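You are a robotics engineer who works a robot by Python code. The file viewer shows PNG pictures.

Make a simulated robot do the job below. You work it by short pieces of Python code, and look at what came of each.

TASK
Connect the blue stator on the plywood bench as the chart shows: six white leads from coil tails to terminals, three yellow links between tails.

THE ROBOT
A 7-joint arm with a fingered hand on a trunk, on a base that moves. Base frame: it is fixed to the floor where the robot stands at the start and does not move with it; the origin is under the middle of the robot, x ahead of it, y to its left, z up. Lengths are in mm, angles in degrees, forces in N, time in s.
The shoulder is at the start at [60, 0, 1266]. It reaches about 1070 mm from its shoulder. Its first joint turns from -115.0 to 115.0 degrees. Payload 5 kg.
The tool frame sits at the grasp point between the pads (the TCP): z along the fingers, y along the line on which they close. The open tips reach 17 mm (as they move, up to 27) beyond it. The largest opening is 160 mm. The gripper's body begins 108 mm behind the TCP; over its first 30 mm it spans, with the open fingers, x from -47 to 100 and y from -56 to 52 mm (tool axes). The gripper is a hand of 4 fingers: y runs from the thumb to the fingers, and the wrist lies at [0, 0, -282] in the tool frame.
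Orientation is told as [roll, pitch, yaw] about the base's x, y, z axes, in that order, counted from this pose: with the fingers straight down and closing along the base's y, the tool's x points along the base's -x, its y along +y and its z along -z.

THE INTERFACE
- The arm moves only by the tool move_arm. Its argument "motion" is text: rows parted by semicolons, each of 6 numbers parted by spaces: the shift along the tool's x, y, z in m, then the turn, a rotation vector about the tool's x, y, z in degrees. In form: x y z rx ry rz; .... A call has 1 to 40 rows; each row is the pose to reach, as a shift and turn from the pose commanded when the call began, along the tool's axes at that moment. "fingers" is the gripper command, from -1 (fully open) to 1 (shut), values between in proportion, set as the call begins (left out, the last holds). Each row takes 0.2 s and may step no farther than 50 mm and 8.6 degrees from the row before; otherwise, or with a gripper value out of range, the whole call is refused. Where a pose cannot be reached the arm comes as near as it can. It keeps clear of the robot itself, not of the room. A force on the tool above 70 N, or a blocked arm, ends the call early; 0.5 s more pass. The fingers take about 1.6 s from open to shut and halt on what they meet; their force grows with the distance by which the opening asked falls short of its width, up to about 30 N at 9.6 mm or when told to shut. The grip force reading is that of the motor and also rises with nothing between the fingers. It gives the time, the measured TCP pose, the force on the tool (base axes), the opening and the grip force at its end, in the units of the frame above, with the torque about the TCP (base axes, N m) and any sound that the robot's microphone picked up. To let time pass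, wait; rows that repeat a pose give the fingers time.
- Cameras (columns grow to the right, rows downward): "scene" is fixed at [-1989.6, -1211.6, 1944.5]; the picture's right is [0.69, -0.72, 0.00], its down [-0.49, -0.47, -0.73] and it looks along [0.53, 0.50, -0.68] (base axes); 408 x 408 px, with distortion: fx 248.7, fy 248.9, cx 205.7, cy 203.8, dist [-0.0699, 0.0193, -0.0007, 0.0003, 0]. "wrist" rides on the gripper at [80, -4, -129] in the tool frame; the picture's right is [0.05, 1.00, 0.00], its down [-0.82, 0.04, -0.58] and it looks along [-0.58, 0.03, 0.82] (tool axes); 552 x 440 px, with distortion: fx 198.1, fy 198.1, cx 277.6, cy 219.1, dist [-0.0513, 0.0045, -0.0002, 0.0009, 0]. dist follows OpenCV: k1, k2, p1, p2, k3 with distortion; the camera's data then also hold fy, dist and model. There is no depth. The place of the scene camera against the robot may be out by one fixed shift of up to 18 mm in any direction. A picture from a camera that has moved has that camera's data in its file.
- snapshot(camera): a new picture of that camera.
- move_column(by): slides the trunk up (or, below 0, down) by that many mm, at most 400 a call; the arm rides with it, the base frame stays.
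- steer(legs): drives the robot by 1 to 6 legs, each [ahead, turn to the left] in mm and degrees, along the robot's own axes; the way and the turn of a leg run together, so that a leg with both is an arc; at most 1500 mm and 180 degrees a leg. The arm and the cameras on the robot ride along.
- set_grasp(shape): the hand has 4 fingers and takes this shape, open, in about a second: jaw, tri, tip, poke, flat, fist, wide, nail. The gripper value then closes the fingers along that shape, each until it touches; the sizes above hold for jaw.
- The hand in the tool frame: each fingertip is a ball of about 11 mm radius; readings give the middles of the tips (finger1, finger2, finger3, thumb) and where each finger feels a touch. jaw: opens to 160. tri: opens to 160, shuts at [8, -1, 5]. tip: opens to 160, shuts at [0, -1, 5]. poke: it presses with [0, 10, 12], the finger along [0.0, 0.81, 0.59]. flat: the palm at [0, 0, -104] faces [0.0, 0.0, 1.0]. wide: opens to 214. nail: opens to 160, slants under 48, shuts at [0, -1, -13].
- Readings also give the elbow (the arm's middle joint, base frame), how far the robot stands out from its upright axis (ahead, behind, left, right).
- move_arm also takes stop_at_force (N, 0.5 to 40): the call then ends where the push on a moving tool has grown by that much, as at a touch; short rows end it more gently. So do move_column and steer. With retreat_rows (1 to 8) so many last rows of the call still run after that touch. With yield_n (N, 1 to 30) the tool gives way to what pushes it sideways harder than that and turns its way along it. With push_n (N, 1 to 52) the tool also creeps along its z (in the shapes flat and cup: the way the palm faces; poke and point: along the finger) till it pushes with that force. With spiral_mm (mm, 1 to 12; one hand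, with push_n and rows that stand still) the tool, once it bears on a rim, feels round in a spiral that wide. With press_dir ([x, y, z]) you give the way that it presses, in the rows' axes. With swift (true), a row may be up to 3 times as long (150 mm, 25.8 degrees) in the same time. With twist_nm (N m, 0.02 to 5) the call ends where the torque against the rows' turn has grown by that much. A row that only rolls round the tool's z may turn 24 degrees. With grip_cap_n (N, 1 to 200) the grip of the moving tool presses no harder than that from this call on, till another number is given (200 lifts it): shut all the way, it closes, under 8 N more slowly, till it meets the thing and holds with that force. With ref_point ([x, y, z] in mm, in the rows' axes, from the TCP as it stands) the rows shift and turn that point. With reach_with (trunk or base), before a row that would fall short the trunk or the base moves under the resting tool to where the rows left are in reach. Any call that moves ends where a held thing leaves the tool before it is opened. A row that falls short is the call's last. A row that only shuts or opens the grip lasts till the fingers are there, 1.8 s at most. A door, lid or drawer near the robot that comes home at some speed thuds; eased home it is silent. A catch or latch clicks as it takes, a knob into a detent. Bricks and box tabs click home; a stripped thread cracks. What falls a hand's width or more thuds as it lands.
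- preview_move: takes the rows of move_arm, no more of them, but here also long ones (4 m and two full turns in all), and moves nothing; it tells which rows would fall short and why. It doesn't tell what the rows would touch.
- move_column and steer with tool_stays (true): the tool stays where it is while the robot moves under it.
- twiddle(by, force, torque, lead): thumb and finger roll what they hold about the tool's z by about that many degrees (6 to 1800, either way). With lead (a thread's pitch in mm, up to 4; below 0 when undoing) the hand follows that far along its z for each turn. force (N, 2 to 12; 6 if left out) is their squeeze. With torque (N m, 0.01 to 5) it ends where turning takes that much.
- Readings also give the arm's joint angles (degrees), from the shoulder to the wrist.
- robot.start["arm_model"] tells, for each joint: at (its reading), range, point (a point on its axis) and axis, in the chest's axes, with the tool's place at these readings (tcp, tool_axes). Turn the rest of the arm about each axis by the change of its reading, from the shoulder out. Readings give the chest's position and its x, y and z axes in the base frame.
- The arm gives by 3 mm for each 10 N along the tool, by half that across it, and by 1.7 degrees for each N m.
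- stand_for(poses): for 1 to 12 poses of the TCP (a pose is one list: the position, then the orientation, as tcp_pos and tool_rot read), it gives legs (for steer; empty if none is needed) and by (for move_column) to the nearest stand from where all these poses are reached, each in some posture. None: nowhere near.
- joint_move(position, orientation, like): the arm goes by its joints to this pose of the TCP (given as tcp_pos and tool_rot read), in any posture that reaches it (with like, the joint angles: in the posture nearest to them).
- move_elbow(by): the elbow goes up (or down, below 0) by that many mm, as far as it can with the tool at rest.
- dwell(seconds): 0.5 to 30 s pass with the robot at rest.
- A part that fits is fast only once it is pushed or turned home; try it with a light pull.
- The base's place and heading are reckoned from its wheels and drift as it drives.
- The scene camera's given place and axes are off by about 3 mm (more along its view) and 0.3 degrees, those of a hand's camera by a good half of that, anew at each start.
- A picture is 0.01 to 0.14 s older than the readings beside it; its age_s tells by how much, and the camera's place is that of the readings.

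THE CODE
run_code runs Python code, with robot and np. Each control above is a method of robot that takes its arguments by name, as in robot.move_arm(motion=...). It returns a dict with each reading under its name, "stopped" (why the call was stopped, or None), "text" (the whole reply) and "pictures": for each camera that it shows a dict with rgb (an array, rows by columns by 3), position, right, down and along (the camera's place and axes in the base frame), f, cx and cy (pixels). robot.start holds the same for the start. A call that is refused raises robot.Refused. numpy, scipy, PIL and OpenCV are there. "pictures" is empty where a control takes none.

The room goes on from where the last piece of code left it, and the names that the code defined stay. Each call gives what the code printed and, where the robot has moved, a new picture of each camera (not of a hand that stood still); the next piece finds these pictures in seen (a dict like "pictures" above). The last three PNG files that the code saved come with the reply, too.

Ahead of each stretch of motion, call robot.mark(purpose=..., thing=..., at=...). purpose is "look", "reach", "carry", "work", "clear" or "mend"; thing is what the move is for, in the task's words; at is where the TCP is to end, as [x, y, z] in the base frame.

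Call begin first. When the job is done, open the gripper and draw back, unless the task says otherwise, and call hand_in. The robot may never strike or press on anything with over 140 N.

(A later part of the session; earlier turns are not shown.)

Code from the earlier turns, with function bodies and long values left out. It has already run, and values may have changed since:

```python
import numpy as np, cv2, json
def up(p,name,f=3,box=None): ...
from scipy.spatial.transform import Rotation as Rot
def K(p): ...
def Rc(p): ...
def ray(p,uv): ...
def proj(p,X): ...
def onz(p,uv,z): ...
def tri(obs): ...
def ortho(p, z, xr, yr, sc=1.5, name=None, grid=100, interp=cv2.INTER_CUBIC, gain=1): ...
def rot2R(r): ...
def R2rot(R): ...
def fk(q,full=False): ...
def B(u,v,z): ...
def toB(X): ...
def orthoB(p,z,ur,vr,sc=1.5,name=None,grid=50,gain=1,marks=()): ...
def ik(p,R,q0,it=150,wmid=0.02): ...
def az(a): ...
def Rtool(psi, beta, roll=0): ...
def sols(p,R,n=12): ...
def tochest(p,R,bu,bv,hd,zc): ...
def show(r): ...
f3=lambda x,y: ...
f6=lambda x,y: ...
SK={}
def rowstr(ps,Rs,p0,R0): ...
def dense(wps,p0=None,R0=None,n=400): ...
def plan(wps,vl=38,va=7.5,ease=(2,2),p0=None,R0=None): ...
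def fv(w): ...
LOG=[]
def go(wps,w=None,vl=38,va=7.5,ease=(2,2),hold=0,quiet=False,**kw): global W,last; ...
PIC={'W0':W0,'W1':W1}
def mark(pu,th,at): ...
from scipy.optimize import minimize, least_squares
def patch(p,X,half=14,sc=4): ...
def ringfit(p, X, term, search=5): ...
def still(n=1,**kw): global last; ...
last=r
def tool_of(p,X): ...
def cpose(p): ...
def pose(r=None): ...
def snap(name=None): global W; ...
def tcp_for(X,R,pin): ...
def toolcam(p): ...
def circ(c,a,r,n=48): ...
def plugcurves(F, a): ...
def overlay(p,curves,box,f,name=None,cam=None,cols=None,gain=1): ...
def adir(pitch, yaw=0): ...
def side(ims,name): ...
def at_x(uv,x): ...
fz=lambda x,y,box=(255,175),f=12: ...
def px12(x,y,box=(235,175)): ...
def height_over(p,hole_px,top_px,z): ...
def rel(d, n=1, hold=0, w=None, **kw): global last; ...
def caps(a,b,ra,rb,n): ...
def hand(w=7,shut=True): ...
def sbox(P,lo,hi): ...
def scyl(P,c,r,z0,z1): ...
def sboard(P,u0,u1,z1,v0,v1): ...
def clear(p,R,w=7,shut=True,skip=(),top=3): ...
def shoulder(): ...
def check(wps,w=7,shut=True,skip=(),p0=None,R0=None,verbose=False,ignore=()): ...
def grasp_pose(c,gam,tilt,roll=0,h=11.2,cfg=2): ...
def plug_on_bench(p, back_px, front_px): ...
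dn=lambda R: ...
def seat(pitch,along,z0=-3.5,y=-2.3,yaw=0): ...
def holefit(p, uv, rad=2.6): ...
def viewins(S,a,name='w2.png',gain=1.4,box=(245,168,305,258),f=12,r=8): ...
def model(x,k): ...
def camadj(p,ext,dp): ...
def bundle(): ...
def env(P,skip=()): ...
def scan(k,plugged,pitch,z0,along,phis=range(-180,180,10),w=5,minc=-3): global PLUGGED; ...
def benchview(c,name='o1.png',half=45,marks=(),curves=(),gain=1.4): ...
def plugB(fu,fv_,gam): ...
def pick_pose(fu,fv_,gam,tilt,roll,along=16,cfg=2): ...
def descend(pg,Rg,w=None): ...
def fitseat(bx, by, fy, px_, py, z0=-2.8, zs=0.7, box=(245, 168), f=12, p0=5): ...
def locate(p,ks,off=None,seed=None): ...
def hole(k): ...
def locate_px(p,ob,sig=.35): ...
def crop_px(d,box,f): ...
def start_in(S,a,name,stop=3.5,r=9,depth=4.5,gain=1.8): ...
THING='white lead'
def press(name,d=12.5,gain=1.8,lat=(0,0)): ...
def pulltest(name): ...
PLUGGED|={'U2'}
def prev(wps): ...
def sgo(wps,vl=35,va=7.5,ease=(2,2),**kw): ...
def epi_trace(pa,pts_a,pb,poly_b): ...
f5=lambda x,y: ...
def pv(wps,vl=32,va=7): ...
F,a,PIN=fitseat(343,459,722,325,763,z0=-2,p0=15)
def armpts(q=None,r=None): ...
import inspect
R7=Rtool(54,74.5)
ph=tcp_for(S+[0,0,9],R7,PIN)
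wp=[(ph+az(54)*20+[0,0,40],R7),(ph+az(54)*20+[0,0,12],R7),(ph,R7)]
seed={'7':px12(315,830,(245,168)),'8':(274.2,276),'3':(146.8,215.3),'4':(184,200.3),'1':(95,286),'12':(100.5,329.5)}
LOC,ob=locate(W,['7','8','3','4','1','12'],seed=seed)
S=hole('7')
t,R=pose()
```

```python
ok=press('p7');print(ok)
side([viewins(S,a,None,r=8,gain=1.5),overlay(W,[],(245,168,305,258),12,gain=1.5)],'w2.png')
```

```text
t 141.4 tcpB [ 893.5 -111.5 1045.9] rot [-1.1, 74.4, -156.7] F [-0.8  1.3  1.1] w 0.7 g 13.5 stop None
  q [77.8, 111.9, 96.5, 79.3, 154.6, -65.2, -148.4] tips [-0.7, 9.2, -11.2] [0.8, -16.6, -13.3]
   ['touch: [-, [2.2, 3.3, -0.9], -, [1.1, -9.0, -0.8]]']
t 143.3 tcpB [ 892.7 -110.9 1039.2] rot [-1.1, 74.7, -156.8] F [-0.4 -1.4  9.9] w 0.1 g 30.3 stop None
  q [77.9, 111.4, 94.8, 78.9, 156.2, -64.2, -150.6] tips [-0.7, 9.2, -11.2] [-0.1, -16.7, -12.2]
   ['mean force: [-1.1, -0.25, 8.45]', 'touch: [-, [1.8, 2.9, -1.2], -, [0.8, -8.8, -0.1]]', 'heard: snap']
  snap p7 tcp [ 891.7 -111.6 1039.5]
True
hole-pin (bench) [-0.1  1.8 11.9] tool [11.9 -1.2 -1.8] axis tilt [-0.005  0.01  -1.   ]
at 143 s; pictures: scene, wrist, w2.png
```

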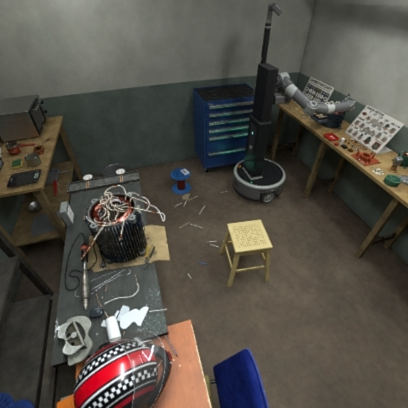

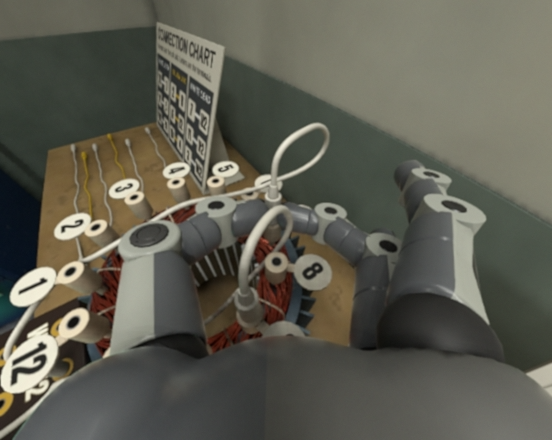

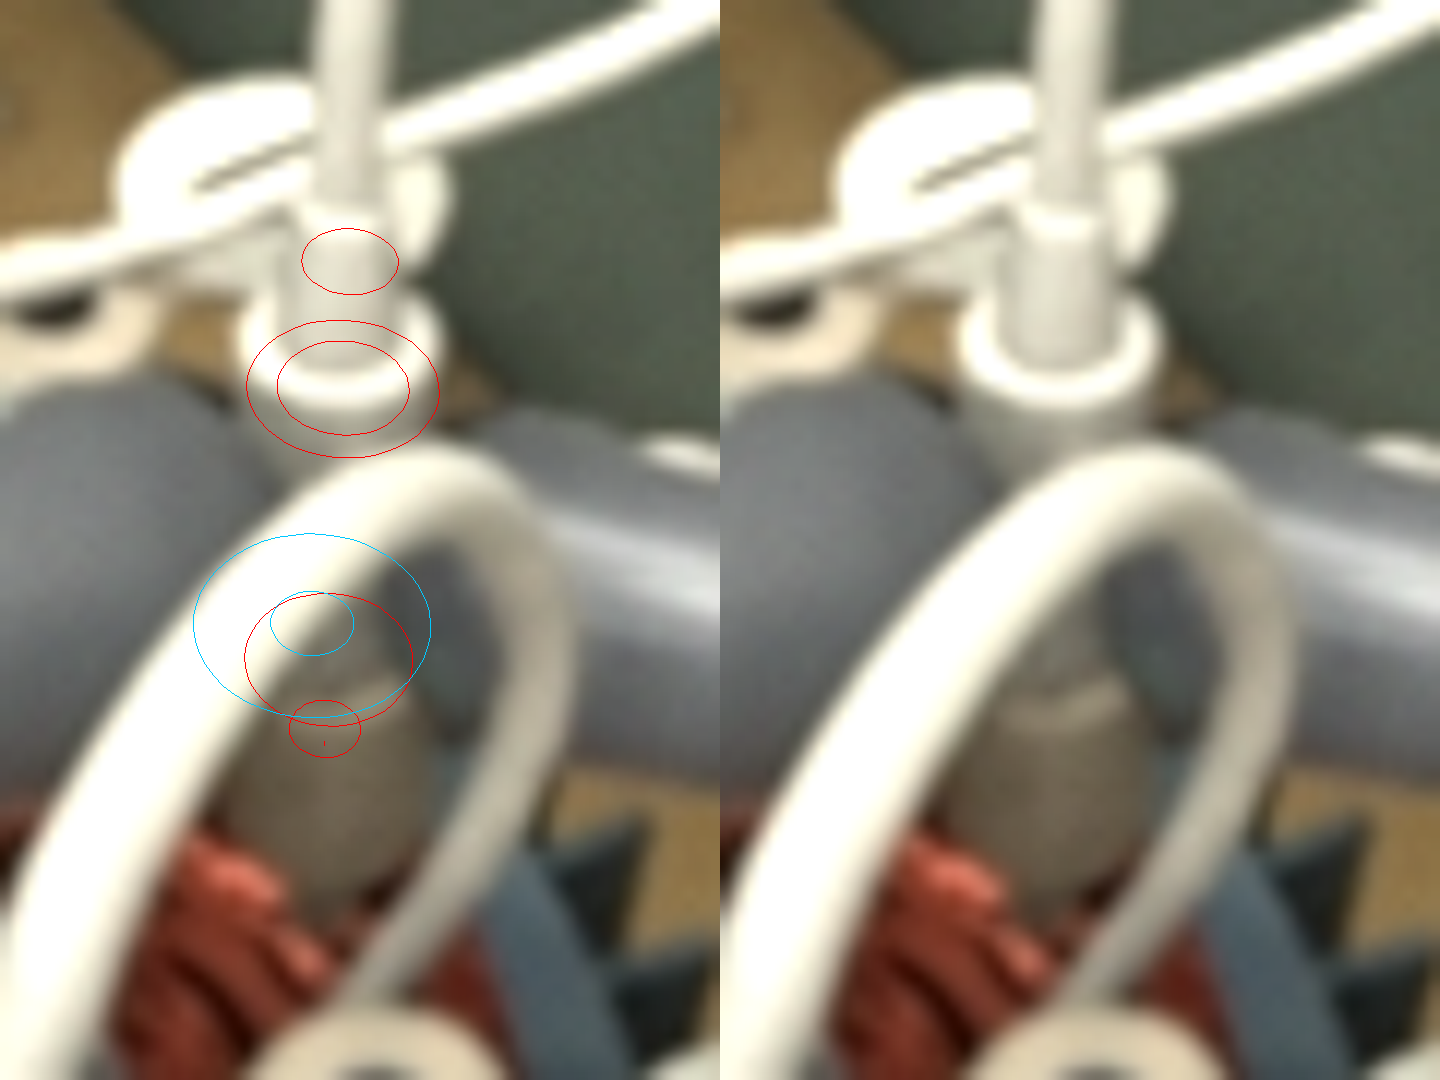

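```python
mark('work',THING,pose()[0]+[0,0,3])
r=rel(B(0,0,3.0),2,hold=2)
for l in LOG:
    print(l['time'],toB(l['tcp_pos']).round(0),l['tool_rot'],l['joint angles'],l['width'])
print([ (j['range']) for j in robot.start['arm_model']['joints']] if 'joints' in robot.start['arm_model'] else robot.start['arm_model'])
```

```text
t 144.2 tcpB [ 892.7 -110.9 1039.2] rot [-1.2, 74.6, -156.8] F [-0.4 -0.   4.5] w 0.1 g 29.8 stop None
  q [77.9, 111.3, 94.8, 78.9, 156.2, -64.3, -150.4] tips [-0.7, 9.2, -11.2] [-0.1, -16.7, -12.2]
   ['mean force: [-1.05, -0.39, 4.43]', 'touch: [-, [0.9, 2.9, -0.3], -, [0.6, -8.8, 0.6]]']
5.0 [ 642. -130. 1085.] [0.2, -0.1, -69.6] [34.3, 18.0, 12.2, 118.8, -18.6, 50.7, -81.3] 53.2
7.9 [ 585. -256.  887.] [2.7, -0.1, -119.6] [42.0, 42.5, 0.7, 117.5, -1.1, 20.6, -49.8] 27.3
9.0 [ 588. -247.  853.] [2.0, -0.3, -119.4] [39.9, 47.0, 0.0, 116.6, -0.2, 16.9, -47.4] 19.0
10.9 [ 585. -245.  838.] [1.7, 0.4, -119.4] [40.5, 49.2, 0.5, 115.7, -0.1, 16.2, -47.4] 18.2
13.0 [ 584. -245.  839.] [1.6, 0.4, -119.5] [40.3, 49.0, 0.3, 115.7, -0.2, 16.5, -47.4] 3.7
14.1 [ 587. -246.  865.] [1.6, -0.2, -119.5] [39.4, 45.5, -0.4, 116.8, -1.0, 19.1, -47.4] 19.2
18.3 [ 587. -247.  865.] [1.6, -0.2, -119.5] [39.3, 45.6, -0.4, 116.7, -1.0, 19.1, -47.3] 20.9
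19.4 [ 581. -249.  831.] [3.2, -0.2, -119.5] [42.8, 49.9, 1.8, 116.6, 0.4, 12.6, -47.6] 16.6
21.1 [ 581. -249.  820.] [3.2, -0.2, -119.5] [42.9, 51.6, 1.8, 115.9, 0.6, 11.5, -47.3] 17.6
22.9 [ 582. -250.  819.] [3.4, -0.1, -119.3] [43.1, 51.6, 2.0, 115.7, 0.5, 11.6, -47.5] 5.2
24.4 [ 580. -250.  849.] [2.6, 0.0, -119.4] [42.3, 47.3, 1.3, 117.1, -0.6, 15.8, -48.0] 5.2
28.8 [ 646. -127.  993.] [4.4, 89.7, -160.0] [87.5, 73.5, 29.0, 109.7, 32.0, 78.3, -97.2] 4.2
30.2 [ 646. -131.  974.] [-0.4, 89.8, -164.6] [87.0, 76.1, 28.2, 107.4, 31.0, 78.4, -97.6] 4.2
30.7 [ 642. -130.  970.] [0.2, 89.7, -164.2] [87.3, 76.4, 27.9, 107.4, 30.7, 78.5, -97.9] 4.2
32.6 [ 644. -129.  960.] [-3.4, 89.7, -167.6] [86.9, 77.9, 27.6, 106.2, 30.4, 78.4, -98.1] 4.1
33.7 [ 644. -129.  960.] [-0.4, 89.7, -164.7] [86.9, 77.9, 27.6, 106.1, 30.3, 78.4, -98.1] 2.2
35.7 [ 643. -131.  956.] [-11.1, 89.8, -175.5] [86.8, 78.5, 27.5, 105.6, 30.2, 78.5, -98.2] 2.0
37.6 [ 643. -131.  956.] [-2.2, 89.6, -166.5] [86.9, 78.4, 27.5, 105.7, 30.2, 78.4, -98.2] 15.9
38.7 [ 652. -124.  966.] [-123.1, 89.7, 72.0] [86.6, 77.5, 28.4, 107.2, 32.1, 77.5, -98.0] 15.7
39.6 [ 652. -124.  966.] [-124.2, 89.7, 70.9] [86.6, 77.5, 28.4, 107.2, 32.1, 77.5, -98.0] 7.3
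41.8 [ 651. -125.  961.] [-121.9, 89.6, 73.1] [86.5, 78.4, 28.1, 106.4, 31.9, 77.6, -98.1] 5.1
42.9 [ 652. -125.  961.] [-97.1, 89.6, 98.1] [86.6, 78.0, 28.2, 106.7, 31.9, 77.5, -98.0] 5.0
43.6 [ 651. -125.  963.] [-104.0, 89.7, 91.2] [86.7, 77.9, 28.3, 106.8, 31.9, 77.5, -98.0] 5.0
46.0 [ 651. -125.  963.] [-125.3, 89.7, 69.8] [86.7, 78.1, 28.3, 106.7, 31.8, 77.6, -98.1] 23.8
51.5 [ 611.   72. 1013.] [0.0, -14.6, 101.1] [2.0, 24.8, -2.8, 123.7, 3.9, 50.3, 108.7] 20.7
53.6 [583. 150. 846.] [2.6, -35.1, 81.9] [13.9, 55.0, 8.1, 117.1, 29.6, 41.6, 101.0] 20.7
55.6 [582. 149. 824.] [2.4, -35.1, 82.6] [13.9, 58.1, 8.1, 115.4, 30.3, 40.1, 99.9] 20.8
56.7 [581. 148. 822.] [-1.7, -35.2, 88.5] [15.5, 58.5, 9.7, 115.7, 29.7, 38.6, 95.8] 20.8
57.8 [582. 151. 823.] [-1.7, -35.1, 88.6] [15.5, 58.5, 9.7, 115.7, 29.7, 38.6, 95.7] 5.6
58.7 [582. 151. 824.] [-1.6, -35.1, 88.6] [15.5, 58.5, 9.7, 115.8, 29.7, 38.7, 95.7] 3.0
60.4 [592. 146. 866.] [-1.4, -35.2, 88.6] [14.2, 52.3, 8.2, 117.0, 27.0, 44.2, 97.5] 2.1
67.8 [ 839. -159. 1078.] [-0.4, 57.0, -135.1] [35.3, 61.0, -6.0, 63.5, 20.1, 109.3, -76.9] 0.8
69.3 [ 839. -159. 1057.] [2.2, 77.8, -131.3] [43.1, 76.8, 4.3, 49.6, 15.2, 126.9, -86.9] 0.9
71.6 [ 841. -159. 1044.] [2.0, 77.8, -131.5] [43.0, 78.6, 4.4, 48.0, 15.2, 126.5, -86.7] 0.9
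73.5 [ 842. -160. 1035.] [2.9, 78.0, -130.8] [43.1, 79.9, 4.6, 46.7, 15.2, 126.6, -86.8] 0.3
74.8 [ 842. -161. 1035.] [1.7, 77.8, -131.6] [43.1, 79.7, 4.6, 46.8, 15.0, 126.5, -86.7] 0.0
76.4 [ 842. -160. 1036.] [2.0, 77.8, -131.4] [43.1, 79.7, 4.6, 46.8, 15.0, 126.6, -86.7] 21.0
79.1 [ 721.  -90. 1192.] [-0.3, 29.8, -125.7] [21.1, 25.2, -11.8, 95.4, 5.5, 91.3, -65.1] 21.0
82.2 [614. 113. 868.] [7.3, -19.8, -121.8] [-46.3, 48.1, -24.0, 127.0, -17.6, 14.1, 41.2] 19.3
83.2 [617. 114. 834.] [8.8, -19.8, -119.5] [-48.4, 54.1, -24.8, 126.2, -15.8, 7.0, 44.1] 19.3
84.6 [615. 114. 824.] [8.7, -19.8, -119.5] [-48.3, 55.6, -24.5, 125.6, -15.2, 6.0, 44.6] 19.4
87.0 [616. 114. 824.] [9.2, -19.7, -119.8] [-48.6, 55.9, -24.7, 125.5, -14.9, 5.6, 45.1] 4.3
88.4 [614. 106. 862.] [8.3, -19.9, -119.3] [-48.1, 49.4, -25.7, 128.3, -17.2, 9.8, 41.6] 4.2
93.3 [ 683.  -92. 1028.] [1.1, 76.0, 171.7] [74.1, 52.8, 22.9, 138.2, 87.8, 71.3, -123.7] 4.2
94.8 [691. -89. 972.] [-1.1, 80.9, 170.6] [74.8, 67.0, 22.2, 130.0, 81.9, 74.1, -129.3] 4.2
96.7 [691. -90. 963.] [-0.8, 80.8, 170.8] [74.6, 68.2, 21.8, 129.0, 81.6, 74.1, -129.6] 4.1
97.3 [691. -90. 963.] [-0.8, 80.8, 170.8] [74.7, 68.2, 21.8, 129.0, 81.6, 74.1, -129.6] 1.9
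99.6 [691. -92. 955.] [1.4, 80.9, 173.2] [74.6, 69.4, 21.4, 128.1, 80.8, 74.3, -130.2] 0.1
100.9 [692. -92. 956.] [1.2, 80.9, 172.8] [74.6, 69.4, 21.4, 128.2, 81.1, 74.3, -130.3] 18.6
101.9 [697. -88. 960.] [-0.9, 71.9, 164.8] [69.6, 61.6, 22.3, 135.5, 100.0, 70.1, -132.5] 16.5
103.2 [697. -88. 961.] [-0.7, 71.8, 165.1] [69.6, 61.6, 22.3, 135.5, 100.0, 70.2, -132.6] 5.8
105.0 [697. -88. 954.] [-0.4, 72.0, 165.3] [69.3, 62.8, 21.9, 134.8, 99.8, 70.6, -133.3] 5.8
106.2 [697. -89. 958.] [-0.8, 71.9, 164.9] [69.4, 62.0, 22.0, 135.2, 99.7, 70.6, -132.8] 4.9
107.3 [699. -89. 962.] [-0.8, 71.9, 165.0] [69.3, 61.6, 22.1, 135.4, 99.9, 70.6, -132.5] 4.9
108.1 [699. -88. 968.] [-0.7, 71.8, 165.2] [69.9, 60.5, 22.9, 136.1, 100.4, 69.6, -132.0] 4.9
110.5 [697. -89. 955.] [-0.6, 71.8, 165.2] [69.6, 62.7, 22.1, 134.8, 99.9, 70.2, -133.1] 5.5
111.6 [699. -89. 956.] [-0.6, 71.8, 165.1] [69.6, 62.5, 22.1, 135.0, 100.0, 70.3, -133.2] 5.3
112.8 [697. -89. 958.] [-0.6, 71.8, 165.2] [69.6, 62.3, 22.2, 135.1, 100.0, 70.2, -133.0] 21.7
114.1 [ 674.  -97. 1030.] [-0.6, 58.8, 161.3] [74.1, 38.1, 31.7, 146.6, 116.9, 50.8, -117.6] 21.0
118.6 [636. 209. 880.] [0.0, -17.7, 80.7] [29.8, 58.3, 45.8, 118.3, 140.4, -33.0, 35.3] 20.9
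120.1 [642. 215. 826.] [-0.9, -8.0, 76.4] [9.7, 55.9, 28.7, 117.2, 129.0, -21.5, 52.7] 20.9
121.2 [617. 208. 826.] [-1.1, -8.4, 76.5] [7.6, 53.7, 25.4, 121.6, 125.2, -16.0, 54.9] 20.8
122.9 [624. 205. 830.] [-2.1, -23.8, 99.6] [35.3, 72.4, 49.2, 111.7, 138.6, -42.9, 16.0] 20.8
124.3 [625. 203. 823.] [-2.2, -23.8, 99.5] [35.0, 73.1, 48.6, 111.3, 138.0, -42.2, 15.9] 21.0
125.0 [625. 203. 823.] [-2.2, -23.8, 99.5] [35.0, 73.1, 48.6, 111.4, 137.9, -42.1, 16.0] 21.1
126.8 [622. 202. 825.] [-1.4, -23.8, 98.7] [34.8, 72.8, 48.4, 111.4, 138.3, -42.4, 16.6] 2.9
128.3 [626. 193. 864.] [-2.5, -24.1, 99.7] [38.5, 69.2, 52.2, 113.8, 142.0, -45.5, 15.2] 2.7
134.8 [ 901. -109. 1131.] [-0.1, 78.0, -147.6] [69.5, 112.2, 111.5, 70.4, 158.7, -84.3, -139.3] 1.6
138.8 [ 893. -109. 1064.] [-1.1, 74.4, -156.7] [77.9, 111.9, 98.5, 80.3, 153.1, -66.1, -145.7] 1.6
140.7 [ 893. -111. 1046.] [-1.1, 74.4, -156.6] [77.8, 111.9, 96.5, 79.3, 154.6, -65.2, -148.4] 1.6
141.4 [ 894. -111. 1046.] [-1.1, 74.4, -156.7] [77.8, 111.9, 96.5, 79.3, 154.6, -65.2, -148.4] 0.7
143.3 [ 893. -111. 1039.] [-1.1, 74.7, -156.8] [77.9, 111.4, 94.8, 78.9, 156.2, -64.2, -150.6] 0.1
144.2 [ 893. -111. 1039.] [-1.2, 74.6, -156.8] [77.9, 111.3, 94.8, 78.9, 156.2, -64.3, -150.4] 0.1
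{'at': [26.96, 13.76, 24.67, 106.91, -26.33, 71.39, -109.41], 'range': [[-112.0, 112.0], [-18.0, 155.0], [-147.0, 147.0], [2.0, 147.0], [-164.0, 164.0], [-164.0, 164.0], [-172.0, 172.0]], 'point': [[59.9, -0.1, -99.9], [59.9, -0.1, 0.1], [84.5, -12.6, 112.8], [180.5, -42.9, 367.3], [309.5, -46.7, 340.0], [542.6, -45.5, 209.2], [542.6, -45.6, 139.2]], 'axis': [[0.0, 0.0, -1.0], [0.4533, 0.8913, 0.0001], [0.2119, -0.1078, 0.9713], [0.0506, 0.9938, 0.0993], [0.8721, 0.0045, -0.4893], [0.2885, 0.8163, -0.5004], [0.0003, -0.0004, -1.0]], 'slides': [False, False, False, False, False, False, False], 'tcp': [542.7, -45.6, -72.5], 'tool_axes': [[-1.0, 0.0009, -0.0003], [0.0009, 1.0, -0.0004], [0.0003, -0.0004, -1.0]]}
at 144 s; pictures: scene, wrist
```

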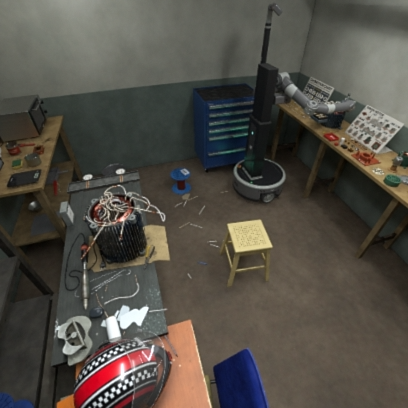

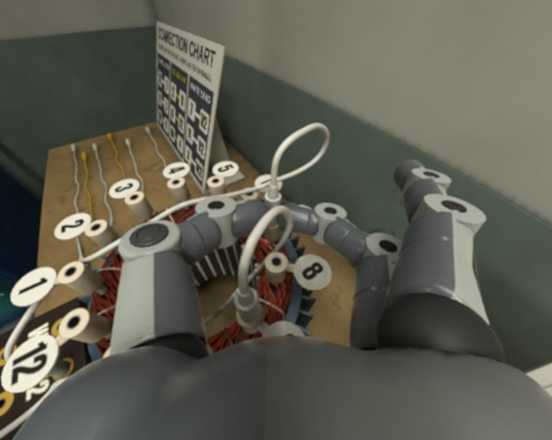

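```python
r=rel(B(0,0,4.0),2,hold=2)
snap('q7');side([overlay(PIC['p7'],[],(245,168,305,258),12,gain=1.5),overlay(W,[],(245,168,305,258),12,gain=1.5)],'w2.png')
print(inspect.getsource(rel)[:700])
```

```text
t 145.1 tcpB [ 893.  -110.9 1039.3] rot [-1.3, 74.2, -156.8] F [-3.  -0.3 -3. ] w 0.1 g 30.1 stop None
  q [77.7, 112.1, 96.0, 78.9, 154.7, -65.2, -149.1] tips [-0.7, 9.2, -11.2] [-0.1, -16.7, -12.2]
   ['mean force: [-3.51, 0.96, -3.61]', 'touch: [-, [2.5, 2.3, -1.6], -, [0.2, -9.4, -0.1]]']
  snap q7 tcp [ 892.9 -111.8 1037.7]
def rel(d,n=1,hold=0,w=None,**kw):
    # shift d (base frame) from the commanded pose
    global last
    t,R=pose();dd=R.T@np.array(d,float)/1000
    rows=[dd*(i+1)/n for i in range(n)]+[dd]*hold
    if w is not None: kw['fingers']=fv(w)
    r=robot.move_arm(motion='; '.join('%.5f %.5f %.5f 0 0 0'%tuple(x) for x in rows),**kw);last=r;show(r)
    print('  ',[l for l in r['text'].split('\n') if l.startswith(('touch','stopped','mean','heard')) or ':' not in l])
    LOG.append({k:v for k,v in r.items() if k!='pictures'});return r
at 145 s; pictures: scene, wrist, w2.png
```

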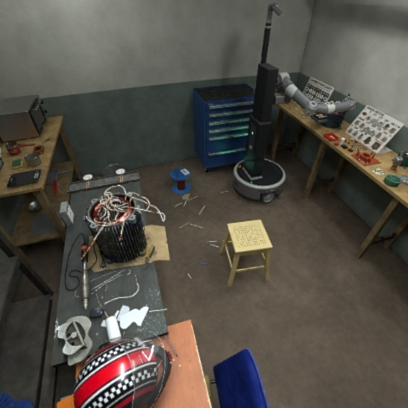

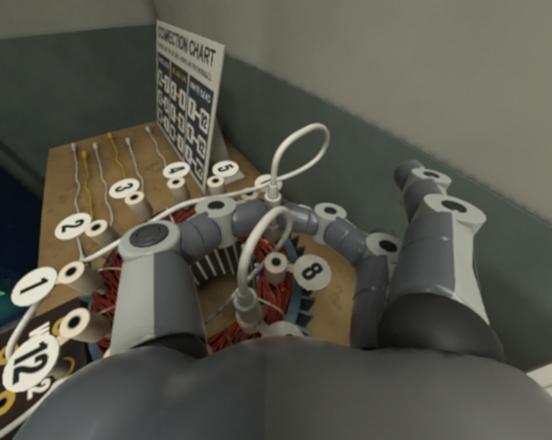

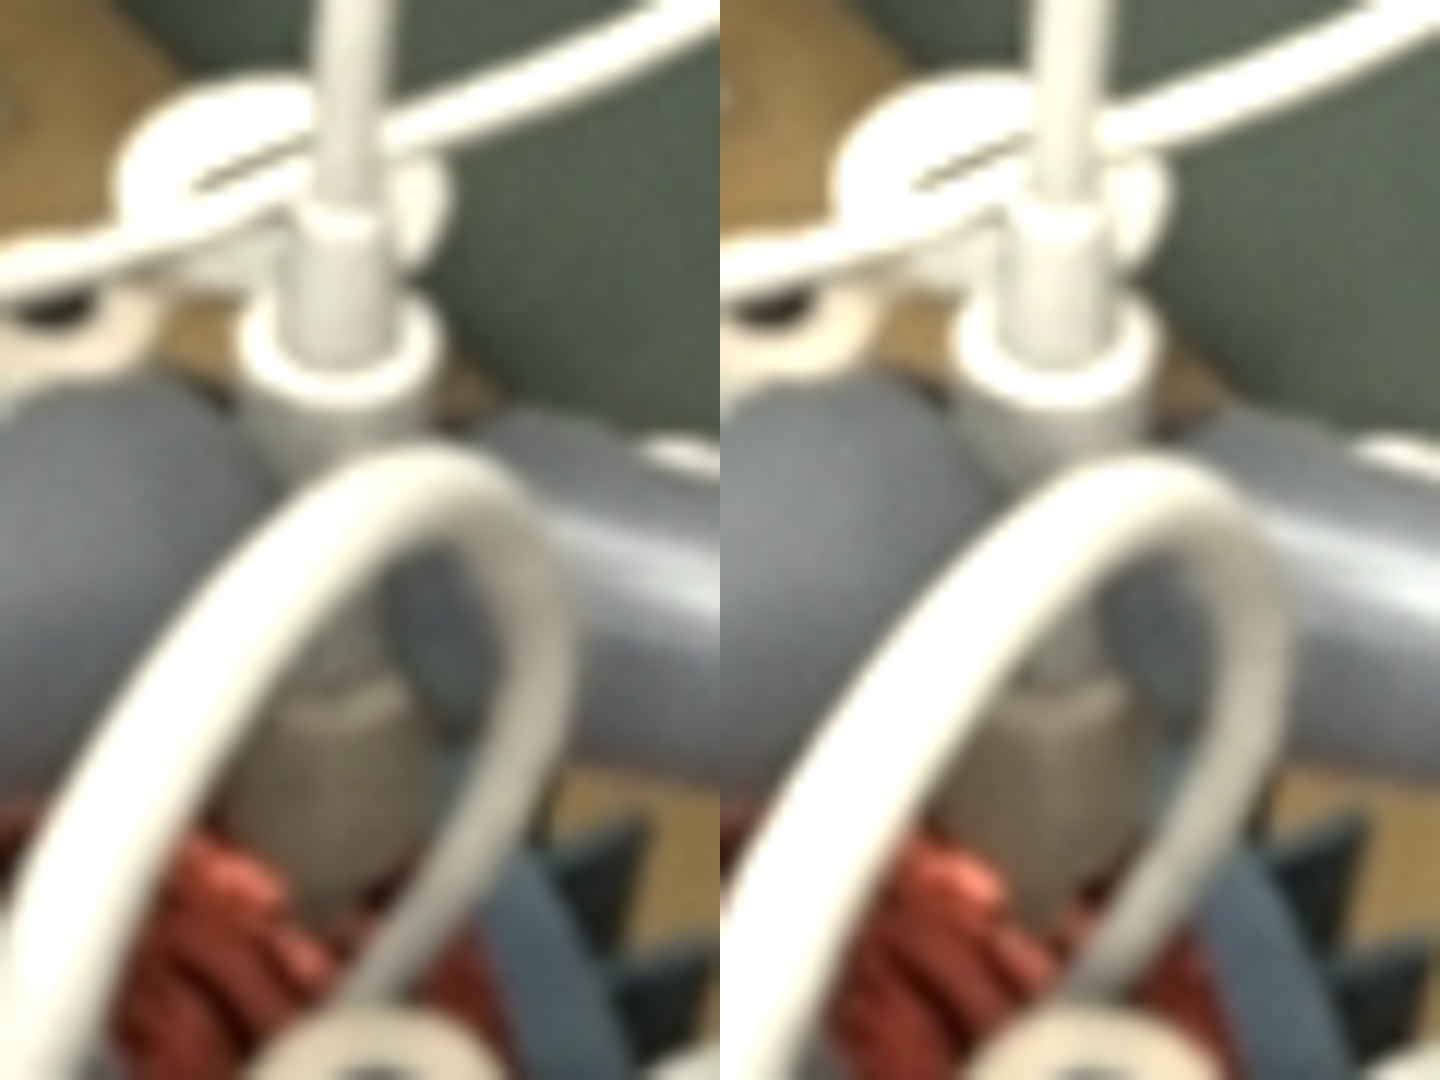

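```python
PLUGGED.add('7')
t,R=pose()
pe=t+[0,0,150]-az(54)*40
mark('clear',THING,pe)
rel(B(0,0,-1),1,hold=1,w=21)
wp=[(t+[0,0,50],R),(pe,Rtool(50,66))]
print(pv(wp))
sgo(wp,vl=25,va=5,ease=(1,1))
snap('r7');up(W,'w1.png',2)
AM=robot.start['arm_model']
print({k:last[k] for k in last if k.startswith('chest') or k=='elbow'})
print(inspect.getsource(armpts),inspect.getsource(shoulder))
```

```text
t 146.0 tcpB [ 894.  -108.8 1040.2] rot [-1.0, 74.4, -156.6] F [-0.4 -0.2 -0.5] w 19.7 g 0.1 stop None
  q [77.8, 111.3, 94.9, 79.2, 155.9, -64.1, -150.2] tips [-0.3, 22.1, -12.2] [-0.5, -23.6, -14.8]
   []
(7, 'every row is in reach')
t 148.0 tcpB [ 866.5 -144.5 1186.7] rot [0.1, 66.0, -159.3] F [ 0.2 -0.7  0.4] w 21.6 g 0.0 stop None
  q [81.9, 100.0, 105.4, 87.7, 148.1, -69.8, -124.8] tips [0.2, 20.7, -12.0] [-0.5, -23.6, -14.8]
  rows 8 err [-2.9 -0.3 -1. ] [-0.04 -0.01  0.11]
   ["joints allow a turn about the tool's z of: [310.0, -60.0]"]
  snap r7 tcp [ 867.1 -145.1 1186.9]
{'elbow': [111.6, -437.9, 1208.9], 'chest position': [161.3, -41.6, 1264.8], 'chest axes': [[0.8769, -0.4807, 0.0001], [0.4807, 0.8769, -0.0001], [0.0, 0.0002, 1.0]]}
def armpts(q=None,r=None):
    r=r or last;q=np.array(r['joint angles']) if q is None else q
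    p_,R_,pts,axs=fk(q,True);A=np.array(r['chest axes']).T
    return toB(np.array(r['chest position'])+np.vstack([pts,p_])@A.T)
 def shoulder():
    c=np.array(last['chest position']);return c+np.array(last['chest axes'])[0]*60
at 148 s; pictures: scene, wrist, w1.png
```

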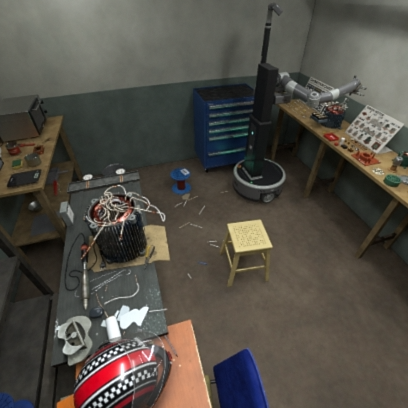

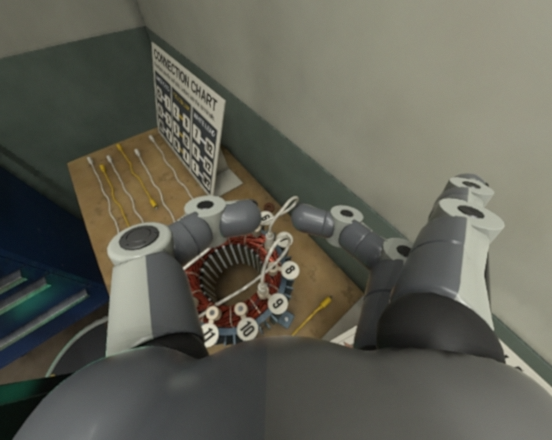

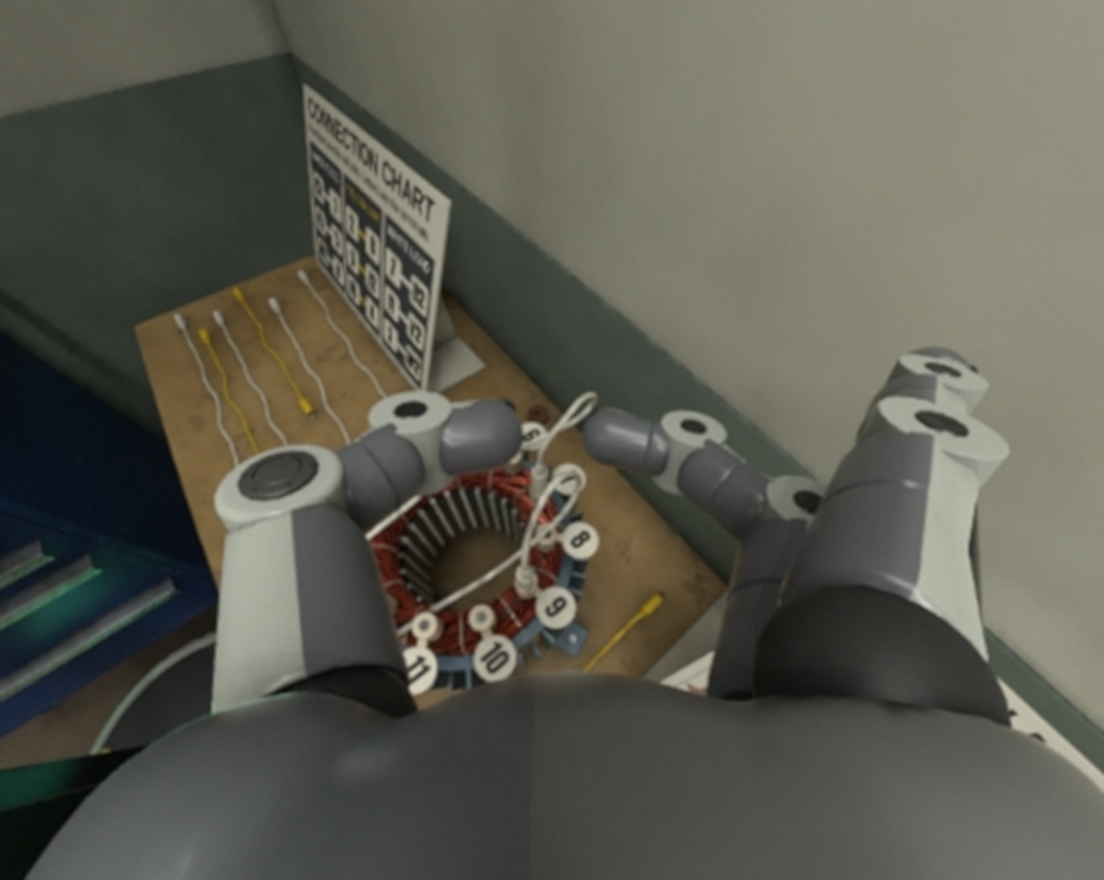

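```python
def fkB(q,r=None):
    r=r or last;A=np.array(r['chest axes']).T;p_,R_=fk(q)[:2]
    return np.array(r['chest position'])+A@p_,A@R_
QR=np.array(AM['range'])
def ik(p,R,q0,wq=0.01):
    def res(q):
        p_,R_=fkB(q);return np.r_[(p_-p),Rot.from_matrix(R_@R.T).as_rotvec(degrees=True)*5,(q-q0)*wq]
    o=least_squares(res,np.clip(q0,QR[:,0]+1,QR[:,1]-1),bounds=(QR[:,0],QR[:,1]));return o.x,np.abs(o.fun[:6]).max()
def rpy(R):
    R0=np.array([[-1,0,0],[0,1,0],[0,0,-1.]]);return Rot.from_matrix(R@R0.T).as_euler('xyz',degrees=True)
t,R=pose();print(rpy(R),last['tool_rot'],fkB(np.array(last['joint angles']))[0],t)
q0=np.array(last['joint angles'])
for tgt,Rt in [(B(660,110,1100),Rtool(90,-5,5)),(B(680,110,1150),Rtool(90,0,5)),(B(650,120,1020),Rtool(90,-15,7))]:
  for like in ([-20,25,-10,120,0,45,10],[10,25,20,120,10,45,0]):
    q1,e=ik(tgt,Rt,np.array(like,float));print(q1.round(0),e)
    for s in np.linspace(0,1,9):
        q=q0+(q1-q0)*s;p_,R_=fkB(q);ap=armpts(q)
        d=(tgt-t)/np.linalg.norm(tgt-t);dev=np.linalg.norm((p_-t)-((p_-t)@d)*d)
        print('   ',toB(p_).round(0),int(dev),'elbow',ap[3].round(0),'wrist',ap[5].round(0),clear(p_,R_,21,False,top=1))
```

```text
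[   0.21932538   66.03940977 -159.42942278] [0.1, 66.0, -159.3] [ 683.28893954 -553.32514984 1186.20639683] [ 683.19955158 -553.24638085 1186.88857764]
[-23.  13. -12. 123. -17.  47.   3.] 0.0003240104384701449
    [ 867. -145. 1186.] 0 elbow [ 318. -328. 1208.] wrist [ 701. -342. 1301.] [(65.1, 'f3', 'poster')]
    [ 922.  -26. 1087.] 143 elbow [ 402. -300. 1272.] wrist [ 777. -175. 1277.] [(19.8, 'f1', 'wall')]
    [ 941.   68. 1025.] 229 elbow [ 471. -246. 1335.] wrist [ 792.  -37. 1240.] [(0.6, 'f1', 'wall')]
    [934. 152. 996.] 275 elbow [ 515. -173. 1397.] wrist [ 775.   57. 1208.] [(8.4, 'f1', 'wall')]
    [896. 221. 985.] 283 elbow [ 530.  -93. 1457.] wrist [ 747.  110. 1197.] [(-11.0, 'f1', 'chart')]
    [836. 255. 984.] 253 elbow [ 515.  -17. 1512.] wrist [ 722.  135. 1212.] [(9.2, 'f3', 'chart')]
    [ 770.  240. 1000.] 189 elbow [ 472.   44. 1562.] wrist [ 699.  144. 1255.] [(64.7, 'f3', 'chart')]
    [ 712.  186. 1040.] 102 elbow [ 409.   80. 1603.] wrist [ 671.  145. 1315.] [(126.0, 'f3', 'chart')]
    [ 660.  110. 1100.] 0 elbow [ 337.   85. 1634.] wrist [ 635.  135. 1380.] [(112.8, 'f3', 'tags')]
[  0.  13.  13. 123. -26.  48.  11.] 0.0016156769335748033
    [ 867. -145. 1186.] 0 elbow [ 318. -328. 1208.] wrist [ 701. -342. 1301.] [(65.1, 'f3', 'poster')]
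    [ 928.  -61. 1121.] 115 elbow [ 384. -309. 1274.] wrist [ 764. -203. 1301.] [(20.6, 'f1', 'wall')]
    [ 964.   18. 1093.] 192 elbow [ 440. -268. 1339.] wrist [ 785.  -81. 1286.] [(-10.2, 'f1', 'wall')]
    [ 971.  110. 1090.] 248 elbow [ 479. -212. 1402.] wrist [ 777.   12. 1269.] [(-14.2, 'f1', 'wall')]
    [ 936.  203. 1086.] 275 elbow [ 497. -146. 1462.] wrist [ 755.   73. 1259.] [(16.5, 'f1', 'wall')]
    [ 864.  262. 1071.] 256 elbow [ 490.  -79. 1517.] wrist [ 729.  110. 1265.] [(22.8, 'f3', 'chart')]
    [ 781.  261. 1054.] 191 elbow [ 460.  -18. 1565.] wrist [ 702.  129. 1290.] [(73.1, 'f3', 'chart')]
    [ 710.  202. 1059.] 101 elbow [ 409.   28. 1605.] wrist [ 671.  136. 1330.] [(132.9, 'f3', 'chart')]
    [ 660.  110. 1100.] 0 elbow [ 344.   54. 1634.] wrist [ 635.  135. 1380.] [(112.8, 'f3', 'tags')]
[-18.  10. -11. 118. -13.  55.  -8.] 0.00047191625753839617
    [ 867. -145. 1186.] 0 elbow [ 318. -328. 1208.] wrist [ 701. -342. 1301.] [(65.1, 'f3', 'poster')]
    [ 927.  -37. 1094.] 141 elbow [ 399. -302. 1274.] wrist [ 776. -185. 1280.] [(16.3, 'f1', 'wall')]
    [ 955.   49. 1040.] 228 elbow [ 465. -250. 1340.] wrist [ 796.  -55. 1249.] [(-10.0, 'f1', 'wall')]
    [ 957.  130. 1021.] 276 elbow [ 507. -180. 1404.] wrist [ 786.   34. 1223.] [(-10.3, 'f1', 'wall')]
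    [ 928.  201. 1019.] 288 elbow [ 520. -102. 1465.] wrist [ 766.   85. 1218.] [(-2.1, 'f1', 'chart')]
    [ 872.  240. 1026.] 262 elbow [ 504.  -28. 1522.] wrist [ 746.  110. 1242.] [(-7.3, 'f3', 'chart')]
    [ 806.  233. 1046.] 200 elbow [ 460.   31. 1571.] wrist [ 724.  121. 1292.] [(48.8, 'f3', 'chart')]
    [ 742.  184. 1089.] 110 elbow [ 396.   66. 1611.] wrist [ 695.  122. 1360.] [(114.3, 'f3', 'chart')]
    [ 680.  110. 1150.] 0 elbow [ 322.   71. 1639.] wrist [ 655.  110. 1431.] [(153.7, 'f3', 'tags')]
[  7.  10.  16. 118. -20.  55.  -2.] 0.0007949968406995733
    [ 867. -145. 1186.] 0 elbow [ 318. -328. 1208.] wrist [ 701. -342. 1301.] [(65.1, 'f3', 'poster')]
    [ 932.  -75. 1131.] 107 elbow [ 379. -311. 1276.] wrist [ 761. -215. 1306.] [(19.0, 'f1', 'wall')]
    [ 974.   -6. 1114.] 181 elbow [ 431. -273. 1344.] wrist [ 785. -104. 1298.] [(-16.5, 'f1', 'wall')]
    [ 989.   79. 1122.] 236 elbow [ 467. -220. 1409.] wrist [ 783.  -17. 1288.] [(-27.0, 'f1', 'wall')]
    [ 963.  171. 1128.] 266 elbow [ 482. -158. 1471.] wrist [ 769.   42. 1286.] [(-4.2, 'f1', 'wall')]
    [ 899.  236. 1120.] 253 elbow [ 474.  -92. 1526.] wrist [ 748.   79. 1299.] [(40.7, 'f3', 'wall')]
    [ 818.  245. 1107.] 195 elbow [ 444.  -32. 1574.] wrist [ 724.   99. 1329.] [(70.0, 'f3', 'chart')]
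    [ 742.  196. 1111.] 106 elbow [ 393.   15. 1613.] wrist [ 694.  109. 1375.] [(121.5, 'f3', 'chart')]
    [ 680.  110. 1150.] 0 elbow [ 326.   44. 1639.] wrist [ 655.  110. 1431.] [(153.7, 'f3', 'tags')]
[-40.  24. -22. 126. -24.  36.  25.] 0.0018722297238592876
    [ 867. -145. 1186.] 0 elbow [ 318. -328. 1208.] wrist [ 701. -342. 1301.] [(65.1, 'f3', 'poster')]
    [9.14e+02 1.00e+00 1.06e+03] 150 elbow [ 415. -293. 1261.] wrist [ 784. -152. 1257.] [(22.4, 'f3', 'plug7')]
    [914. 112. 971.] 232 elbow [ 493. -229. 1314.] wrist [ 791.    6. 1201.] [(21.6, 'f1', 'wall')]
    [886. 200. 919.] 266 elbow [ 545. -146. 1367.] wrist [ 757.  110. 1152.] [(-12.7, 'f1', 'chart')]
    [834. 263. 891.] 261 elbow [ 564.  -55. 1419.] wrist [ 716.  163. 1127.] [(-12.9, 'f3', 'chart')]
    [769. 283. 882.] 220 elbow [ 550.   32. 1471.] wrist [ 685.  185. 1132.] [(31.2, 'f3', 'chart')]
    [712. 255. 897.] 156 elbow [ 509.  103. 1520.] wrist [ 664.  193. 1168.] [(74.1, 'thumb', 'bench')]
    [674. 194. 945.] 81 elbow [ 447.  147. 1564.] wrist [ 644.  196. 1225.] [(124.8, 'thumb', 'bench')]
    [ 650.  120. 1020.] 0 elbow [ 377.  158. 1602.] wrist [ 617.  193. 1290.] [(77.6, 'f3', 'tags')]
[-22.  23.  -2. 126. -39.  39.  36.] 0.003785601753653757
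    [ 867. -145. 1186.] 0 elbow [ 318. -328. 1208.] wrist [ 701. -342. 1301.] [(65.1, 'f3', 'poster')]
    [ 923.  -29. 1087.] 134 elbow [ 401. -300. 1264.] wrist [ 776. -175. 1277.] [(20.5, 'f1', 'wall')]
    [ 946.   73. 1029.] 218 elbow [ 471. -249. 1320.] wrist [ 790.  -29. 1241.] [(0.2, 'f1', 'wall')]
    [ 934.  177. 1000.] 267 elbow [ 520. -179. 1375.] wrist [ 768.   76. 1204.] [(9.9, 'f2', 'chart')]
    [880. 269. 978.] 277 elbow [ 542. -101. 1429.] wrist [ 733.  141. 1181.] [(-13.1, 'f3', 'chart')]
    [796. 313. 953.] 237 elbow [ 538.  -24. 1480.] wrist [ 699.  174. 1178.] [(30.3, 'f3', 'chart')]
    [715. 289. 940.] 160 elbow [ 507.   44. 1528.] wrist [ 671.  189. 1199.] [(90.5, 'f3', 'chart')]
    [665. 214. 959.] 76 elbow [ 456.   92. 1571.] wrist [ 645.  194. 1239.] [(139.0, 'thumb', 'bench')]
    [ 650.  120. 1020.] 0 elbow [ 393.  114. 1606.] wrist [ 617.  193. 1290.] [(77.6, 'f3', 'tags')]
at 148 s; pictures: none, as the robot has not moved
```

```python
def jac(q):
    p_,R_,pts,axs=fk(q,True);A=np.array(last['chest axes']).T
    J=np.zeros((6,7))
    for i in range(7):
        J[:3,i]=A@np.cross(axs[i],p_-pts[i])*np.pi/180;J[3:,i]=A@axs[i]*5
    return J
def simcart(wps,q0=None,p0=None,R0=None):
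    q=np.array(last['joint angles'] if q0 is None else q0,float)
    if p0 is None: p0,R0=fkB(q)
    P,Rs=plan(wps,12,2.5,(0,0),p0,R0);Q=[];em=0
    for p,R in zip(P,Rs):
        for it in range(3):
            p_,R_=fkB(q);e=np.r_[p-p_,Rot.from_matrix(R@R_.T).as_rotvec(degrees=True)*5]
            J=jac(q);m=np.minimum(q-QR[:,0],QR[:,1]-q);w=np.clip(m/25,0.02,1)
            Jw=J*w;dq=w*(Jw.T@np.linalg.solve(Jw@Jw.T+0.05*np.eye(6),e));q=np.clip(q+dq,QR[:,0],QR[:,1])
        em=max(em,np.abs(e).max());Q.append(q.copy())
    return np.array(Q),em
def jpath(q0,q1,n=11,w=21):
    a_=fkB(q0)[0];b_=fkB(q1)[0];d=(b_-a_)/np.linalg.norm(b_-a_);dv=0;cl=(999,);zm=9999;L=0;pp=a_
    for s in np.linspace(0,1,n):
        p_,R_=fkB(q0+(q1-q0)*s);k=np.clip((p_-a_)@d,0,np.linalg.norm(b_-a_));dv=max(dv,np.linalg.norm(p_-a_-k*d));cl=min(cl,clear(p_,R_,w,False,top=1)[0]);zm=min(zm,p_[2]);L+=np.linalg.norm(p_-pp);pp=p_
    return int(dv),cl,int(zm),int(L)
res=[]
H=(B(640,120,1060),Rtool(90,-12,6))
Q1=[ik(H[0],H[1],np.array(l,float))[0] for l in ([-20,25,-10,120,0,45,10],[10,25,20,120,-20,45,0],[40,35,45,120,-60,45,20])]
print([q.round(0) for q in Q1])
for M in [(800,-100,1230),(760,-60,1230),(740,-100,1230),(720,-40,1200),(780,-20,1230)]:
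  for psi in (10,30,50):
    for be in (45,65,85):
        Q,em=simcart([(B(*M),Rtool(psi,be))])
        if em>3: continue
        for i,q1 in enumerate(Q1):
            res.append((jpath(Q[-1],q1,7),M,psi,be,i,Q[-1].round(0).tolist()))
res.sort(key=lambda x:x[0][0])
for x in res[:14]: print(x)
```

```text
[array([-33.,  17., -16., 127., -26.,  42.,  20.]), array([ -5.,  17.,  14., 127., -40.,  45.,  31.]), array([ 26.,  23.,  49., 127., -60.,  54.,  43.])]
((84, (55.0, 'f3', 'tags'), 1033, 466), (800, -100, 1230), 10, 65, 0, [94.0, 26.0, 71.0, 132.0, 121.0, 24.0, -84.0])
((86, (41.9, 'f3', 'tails'), 1007, 429), (720, -40, 1200), 10, 45, 0, [108.0, 39.0, 101.0, 138.0, 108.0, -22.0, -43.0])
((98, (85.2, 'f3', 'tags'), 1044, 486), (800, -100, 1230), 10, 65, 1, [94.0, 26.0, 71.0, 132.0, 121.0, 24.0, -84.0])
((103, (87.9, 'f3', 'tails'), 1032, 446), (720, -40, 1200), 10, 45, 1, [108.0, 39.0, 101.0, 138.0, 108.0, -22.0, -43.0])
((113, (39.4, 'f3', 'tags'), 981, 588), (740, -100, 1230), 10, 65, 1, [110.0, 73.0, 100.0, 141.0, 70.0, -31.0, -30.0])
((118, (72.8, 'f3', 'tags'), 990, 645), (800, -100, 1230), 10, 85, 0, [95.0, 52.0, 70.0, 137.0, 128.0, 45.0, -126.0])
((119, (98.3, 'f3', 'tags'), 1018, 655), (800, -100, 1230), 10, 85, 1, [95.0, 52.0, 70.0, 137.0, 128.0, 45.0, -126.0])
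((120, (64.0, 'f3', 'tails'), 1017, 495), (760, -60, 1230), 10, 45, 0, [102.0, 41.0, 99.0, 129.0, 120.0, -28.0, -54.0])
((124, (98.3, 'f3', 'tags'), 1056, 546), (800, -100, 1230), 10, 65, 2, [94.0, 26.0, 71.0, 132.0, 121.0, 24.0, -84.0])
((125, (87.3, 'f3', 'tags'), 1028, 462), (780, -20, 1230), 10, 45, 0, [96.0, 34.0, 96.0, 128.0, 119.0, -23.0, -49.0])
((126, (87.4, 'f3', 'tails'), 986, 583), (780, -20, 1230), 30, 85, 1, [100.0, 72.0, 81.0, 134.0, 103.0, 16.0, -104.0])
((127, (41.2, 'f3', 'tails'), 997, 540), (740, -100, 1230), 10, 45, 0, [107.0, 50.0, 102.0, 130.0, 120.0, -35.0, -58.0])
((127, (82.0, 'f3', 'tags'), 1002, 556), (780, -20, 1230), 30, 65, 1, [99.0, 69.0, 94.0, 131.0, 109.0, -17.0, -81.0])
((127, (98.3, 'f3', 'tags'), 1027, 566), (780, -20, 1230), 30, 85, 2, [100.0, 72.0, 81.0, 134.0, 103.0, 16.0, -104.0])
at 148 s; pictures: none, as the robot has not moved
```

```python
wp=[(B(795,-90,1222),Rtool(10,62))]
print(pv(wp));check(wp,21,False)
pg,Rg=pick_pose(645,113,-90,20,7.5,15.5)
mark('reach',THING,pg)
sgo(wp,vl=30,va=6,ease=(1,1))
snap('m1');up(W,'w1.png',2)
q0=np.array(last['joint angles'])
for l in ([-20,25,-10,120,0,45,10],[10,25,20,120,-20,45,0]):
    q1=ik(H[0],H[1],np.array(l,float))[0];print(q1.round(0),jpath(q0,q1))
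```

```text
(8, 'every row is in reach')
n 14 wrist dist 384 598 min at 13 [(70.4, 'f3', 'poster', 0), (86.9, 'f1', 'wall', 0), (120.3, 'thumb', 'plug9', 0), (128.3, 'f2', 'plug7', 0), (150.0, 'f3', 'tags', 0)]
t 150.0 tcpB [ 796.9  -90.5 1221.7] rot [0.4, 62.0, 160.9] F [-0.1  0.3  0.2] w 20.9 g 0.1 stop None
  q [99.2, 72.1, 97.4, 132.6, 73.0, -36.2, -29.0] tips [0.2, 20.7, -12.0] [-0.5, -23.6, -14.8]
  rows 8 err [ 1.9 -0.5 -0.3] [-0.18  0.06  0.05]
   ["joints allow a turn about the tool's z of: [210.0, -300.0]"]
  snap m1 tcp [ 794.7  -90.6 1221.2]
[-33.  17. -16. 127. -26.  42.  20.] (150, (29.2, 'f3', 'tails'), 931, 654)
[ -5.  16.  15. 127. -40.  45.  31.] (135, (58.9, 'f3', 'tags'), 987, 617)
at 150 s; pictures: scene, wrist, w1.png
```

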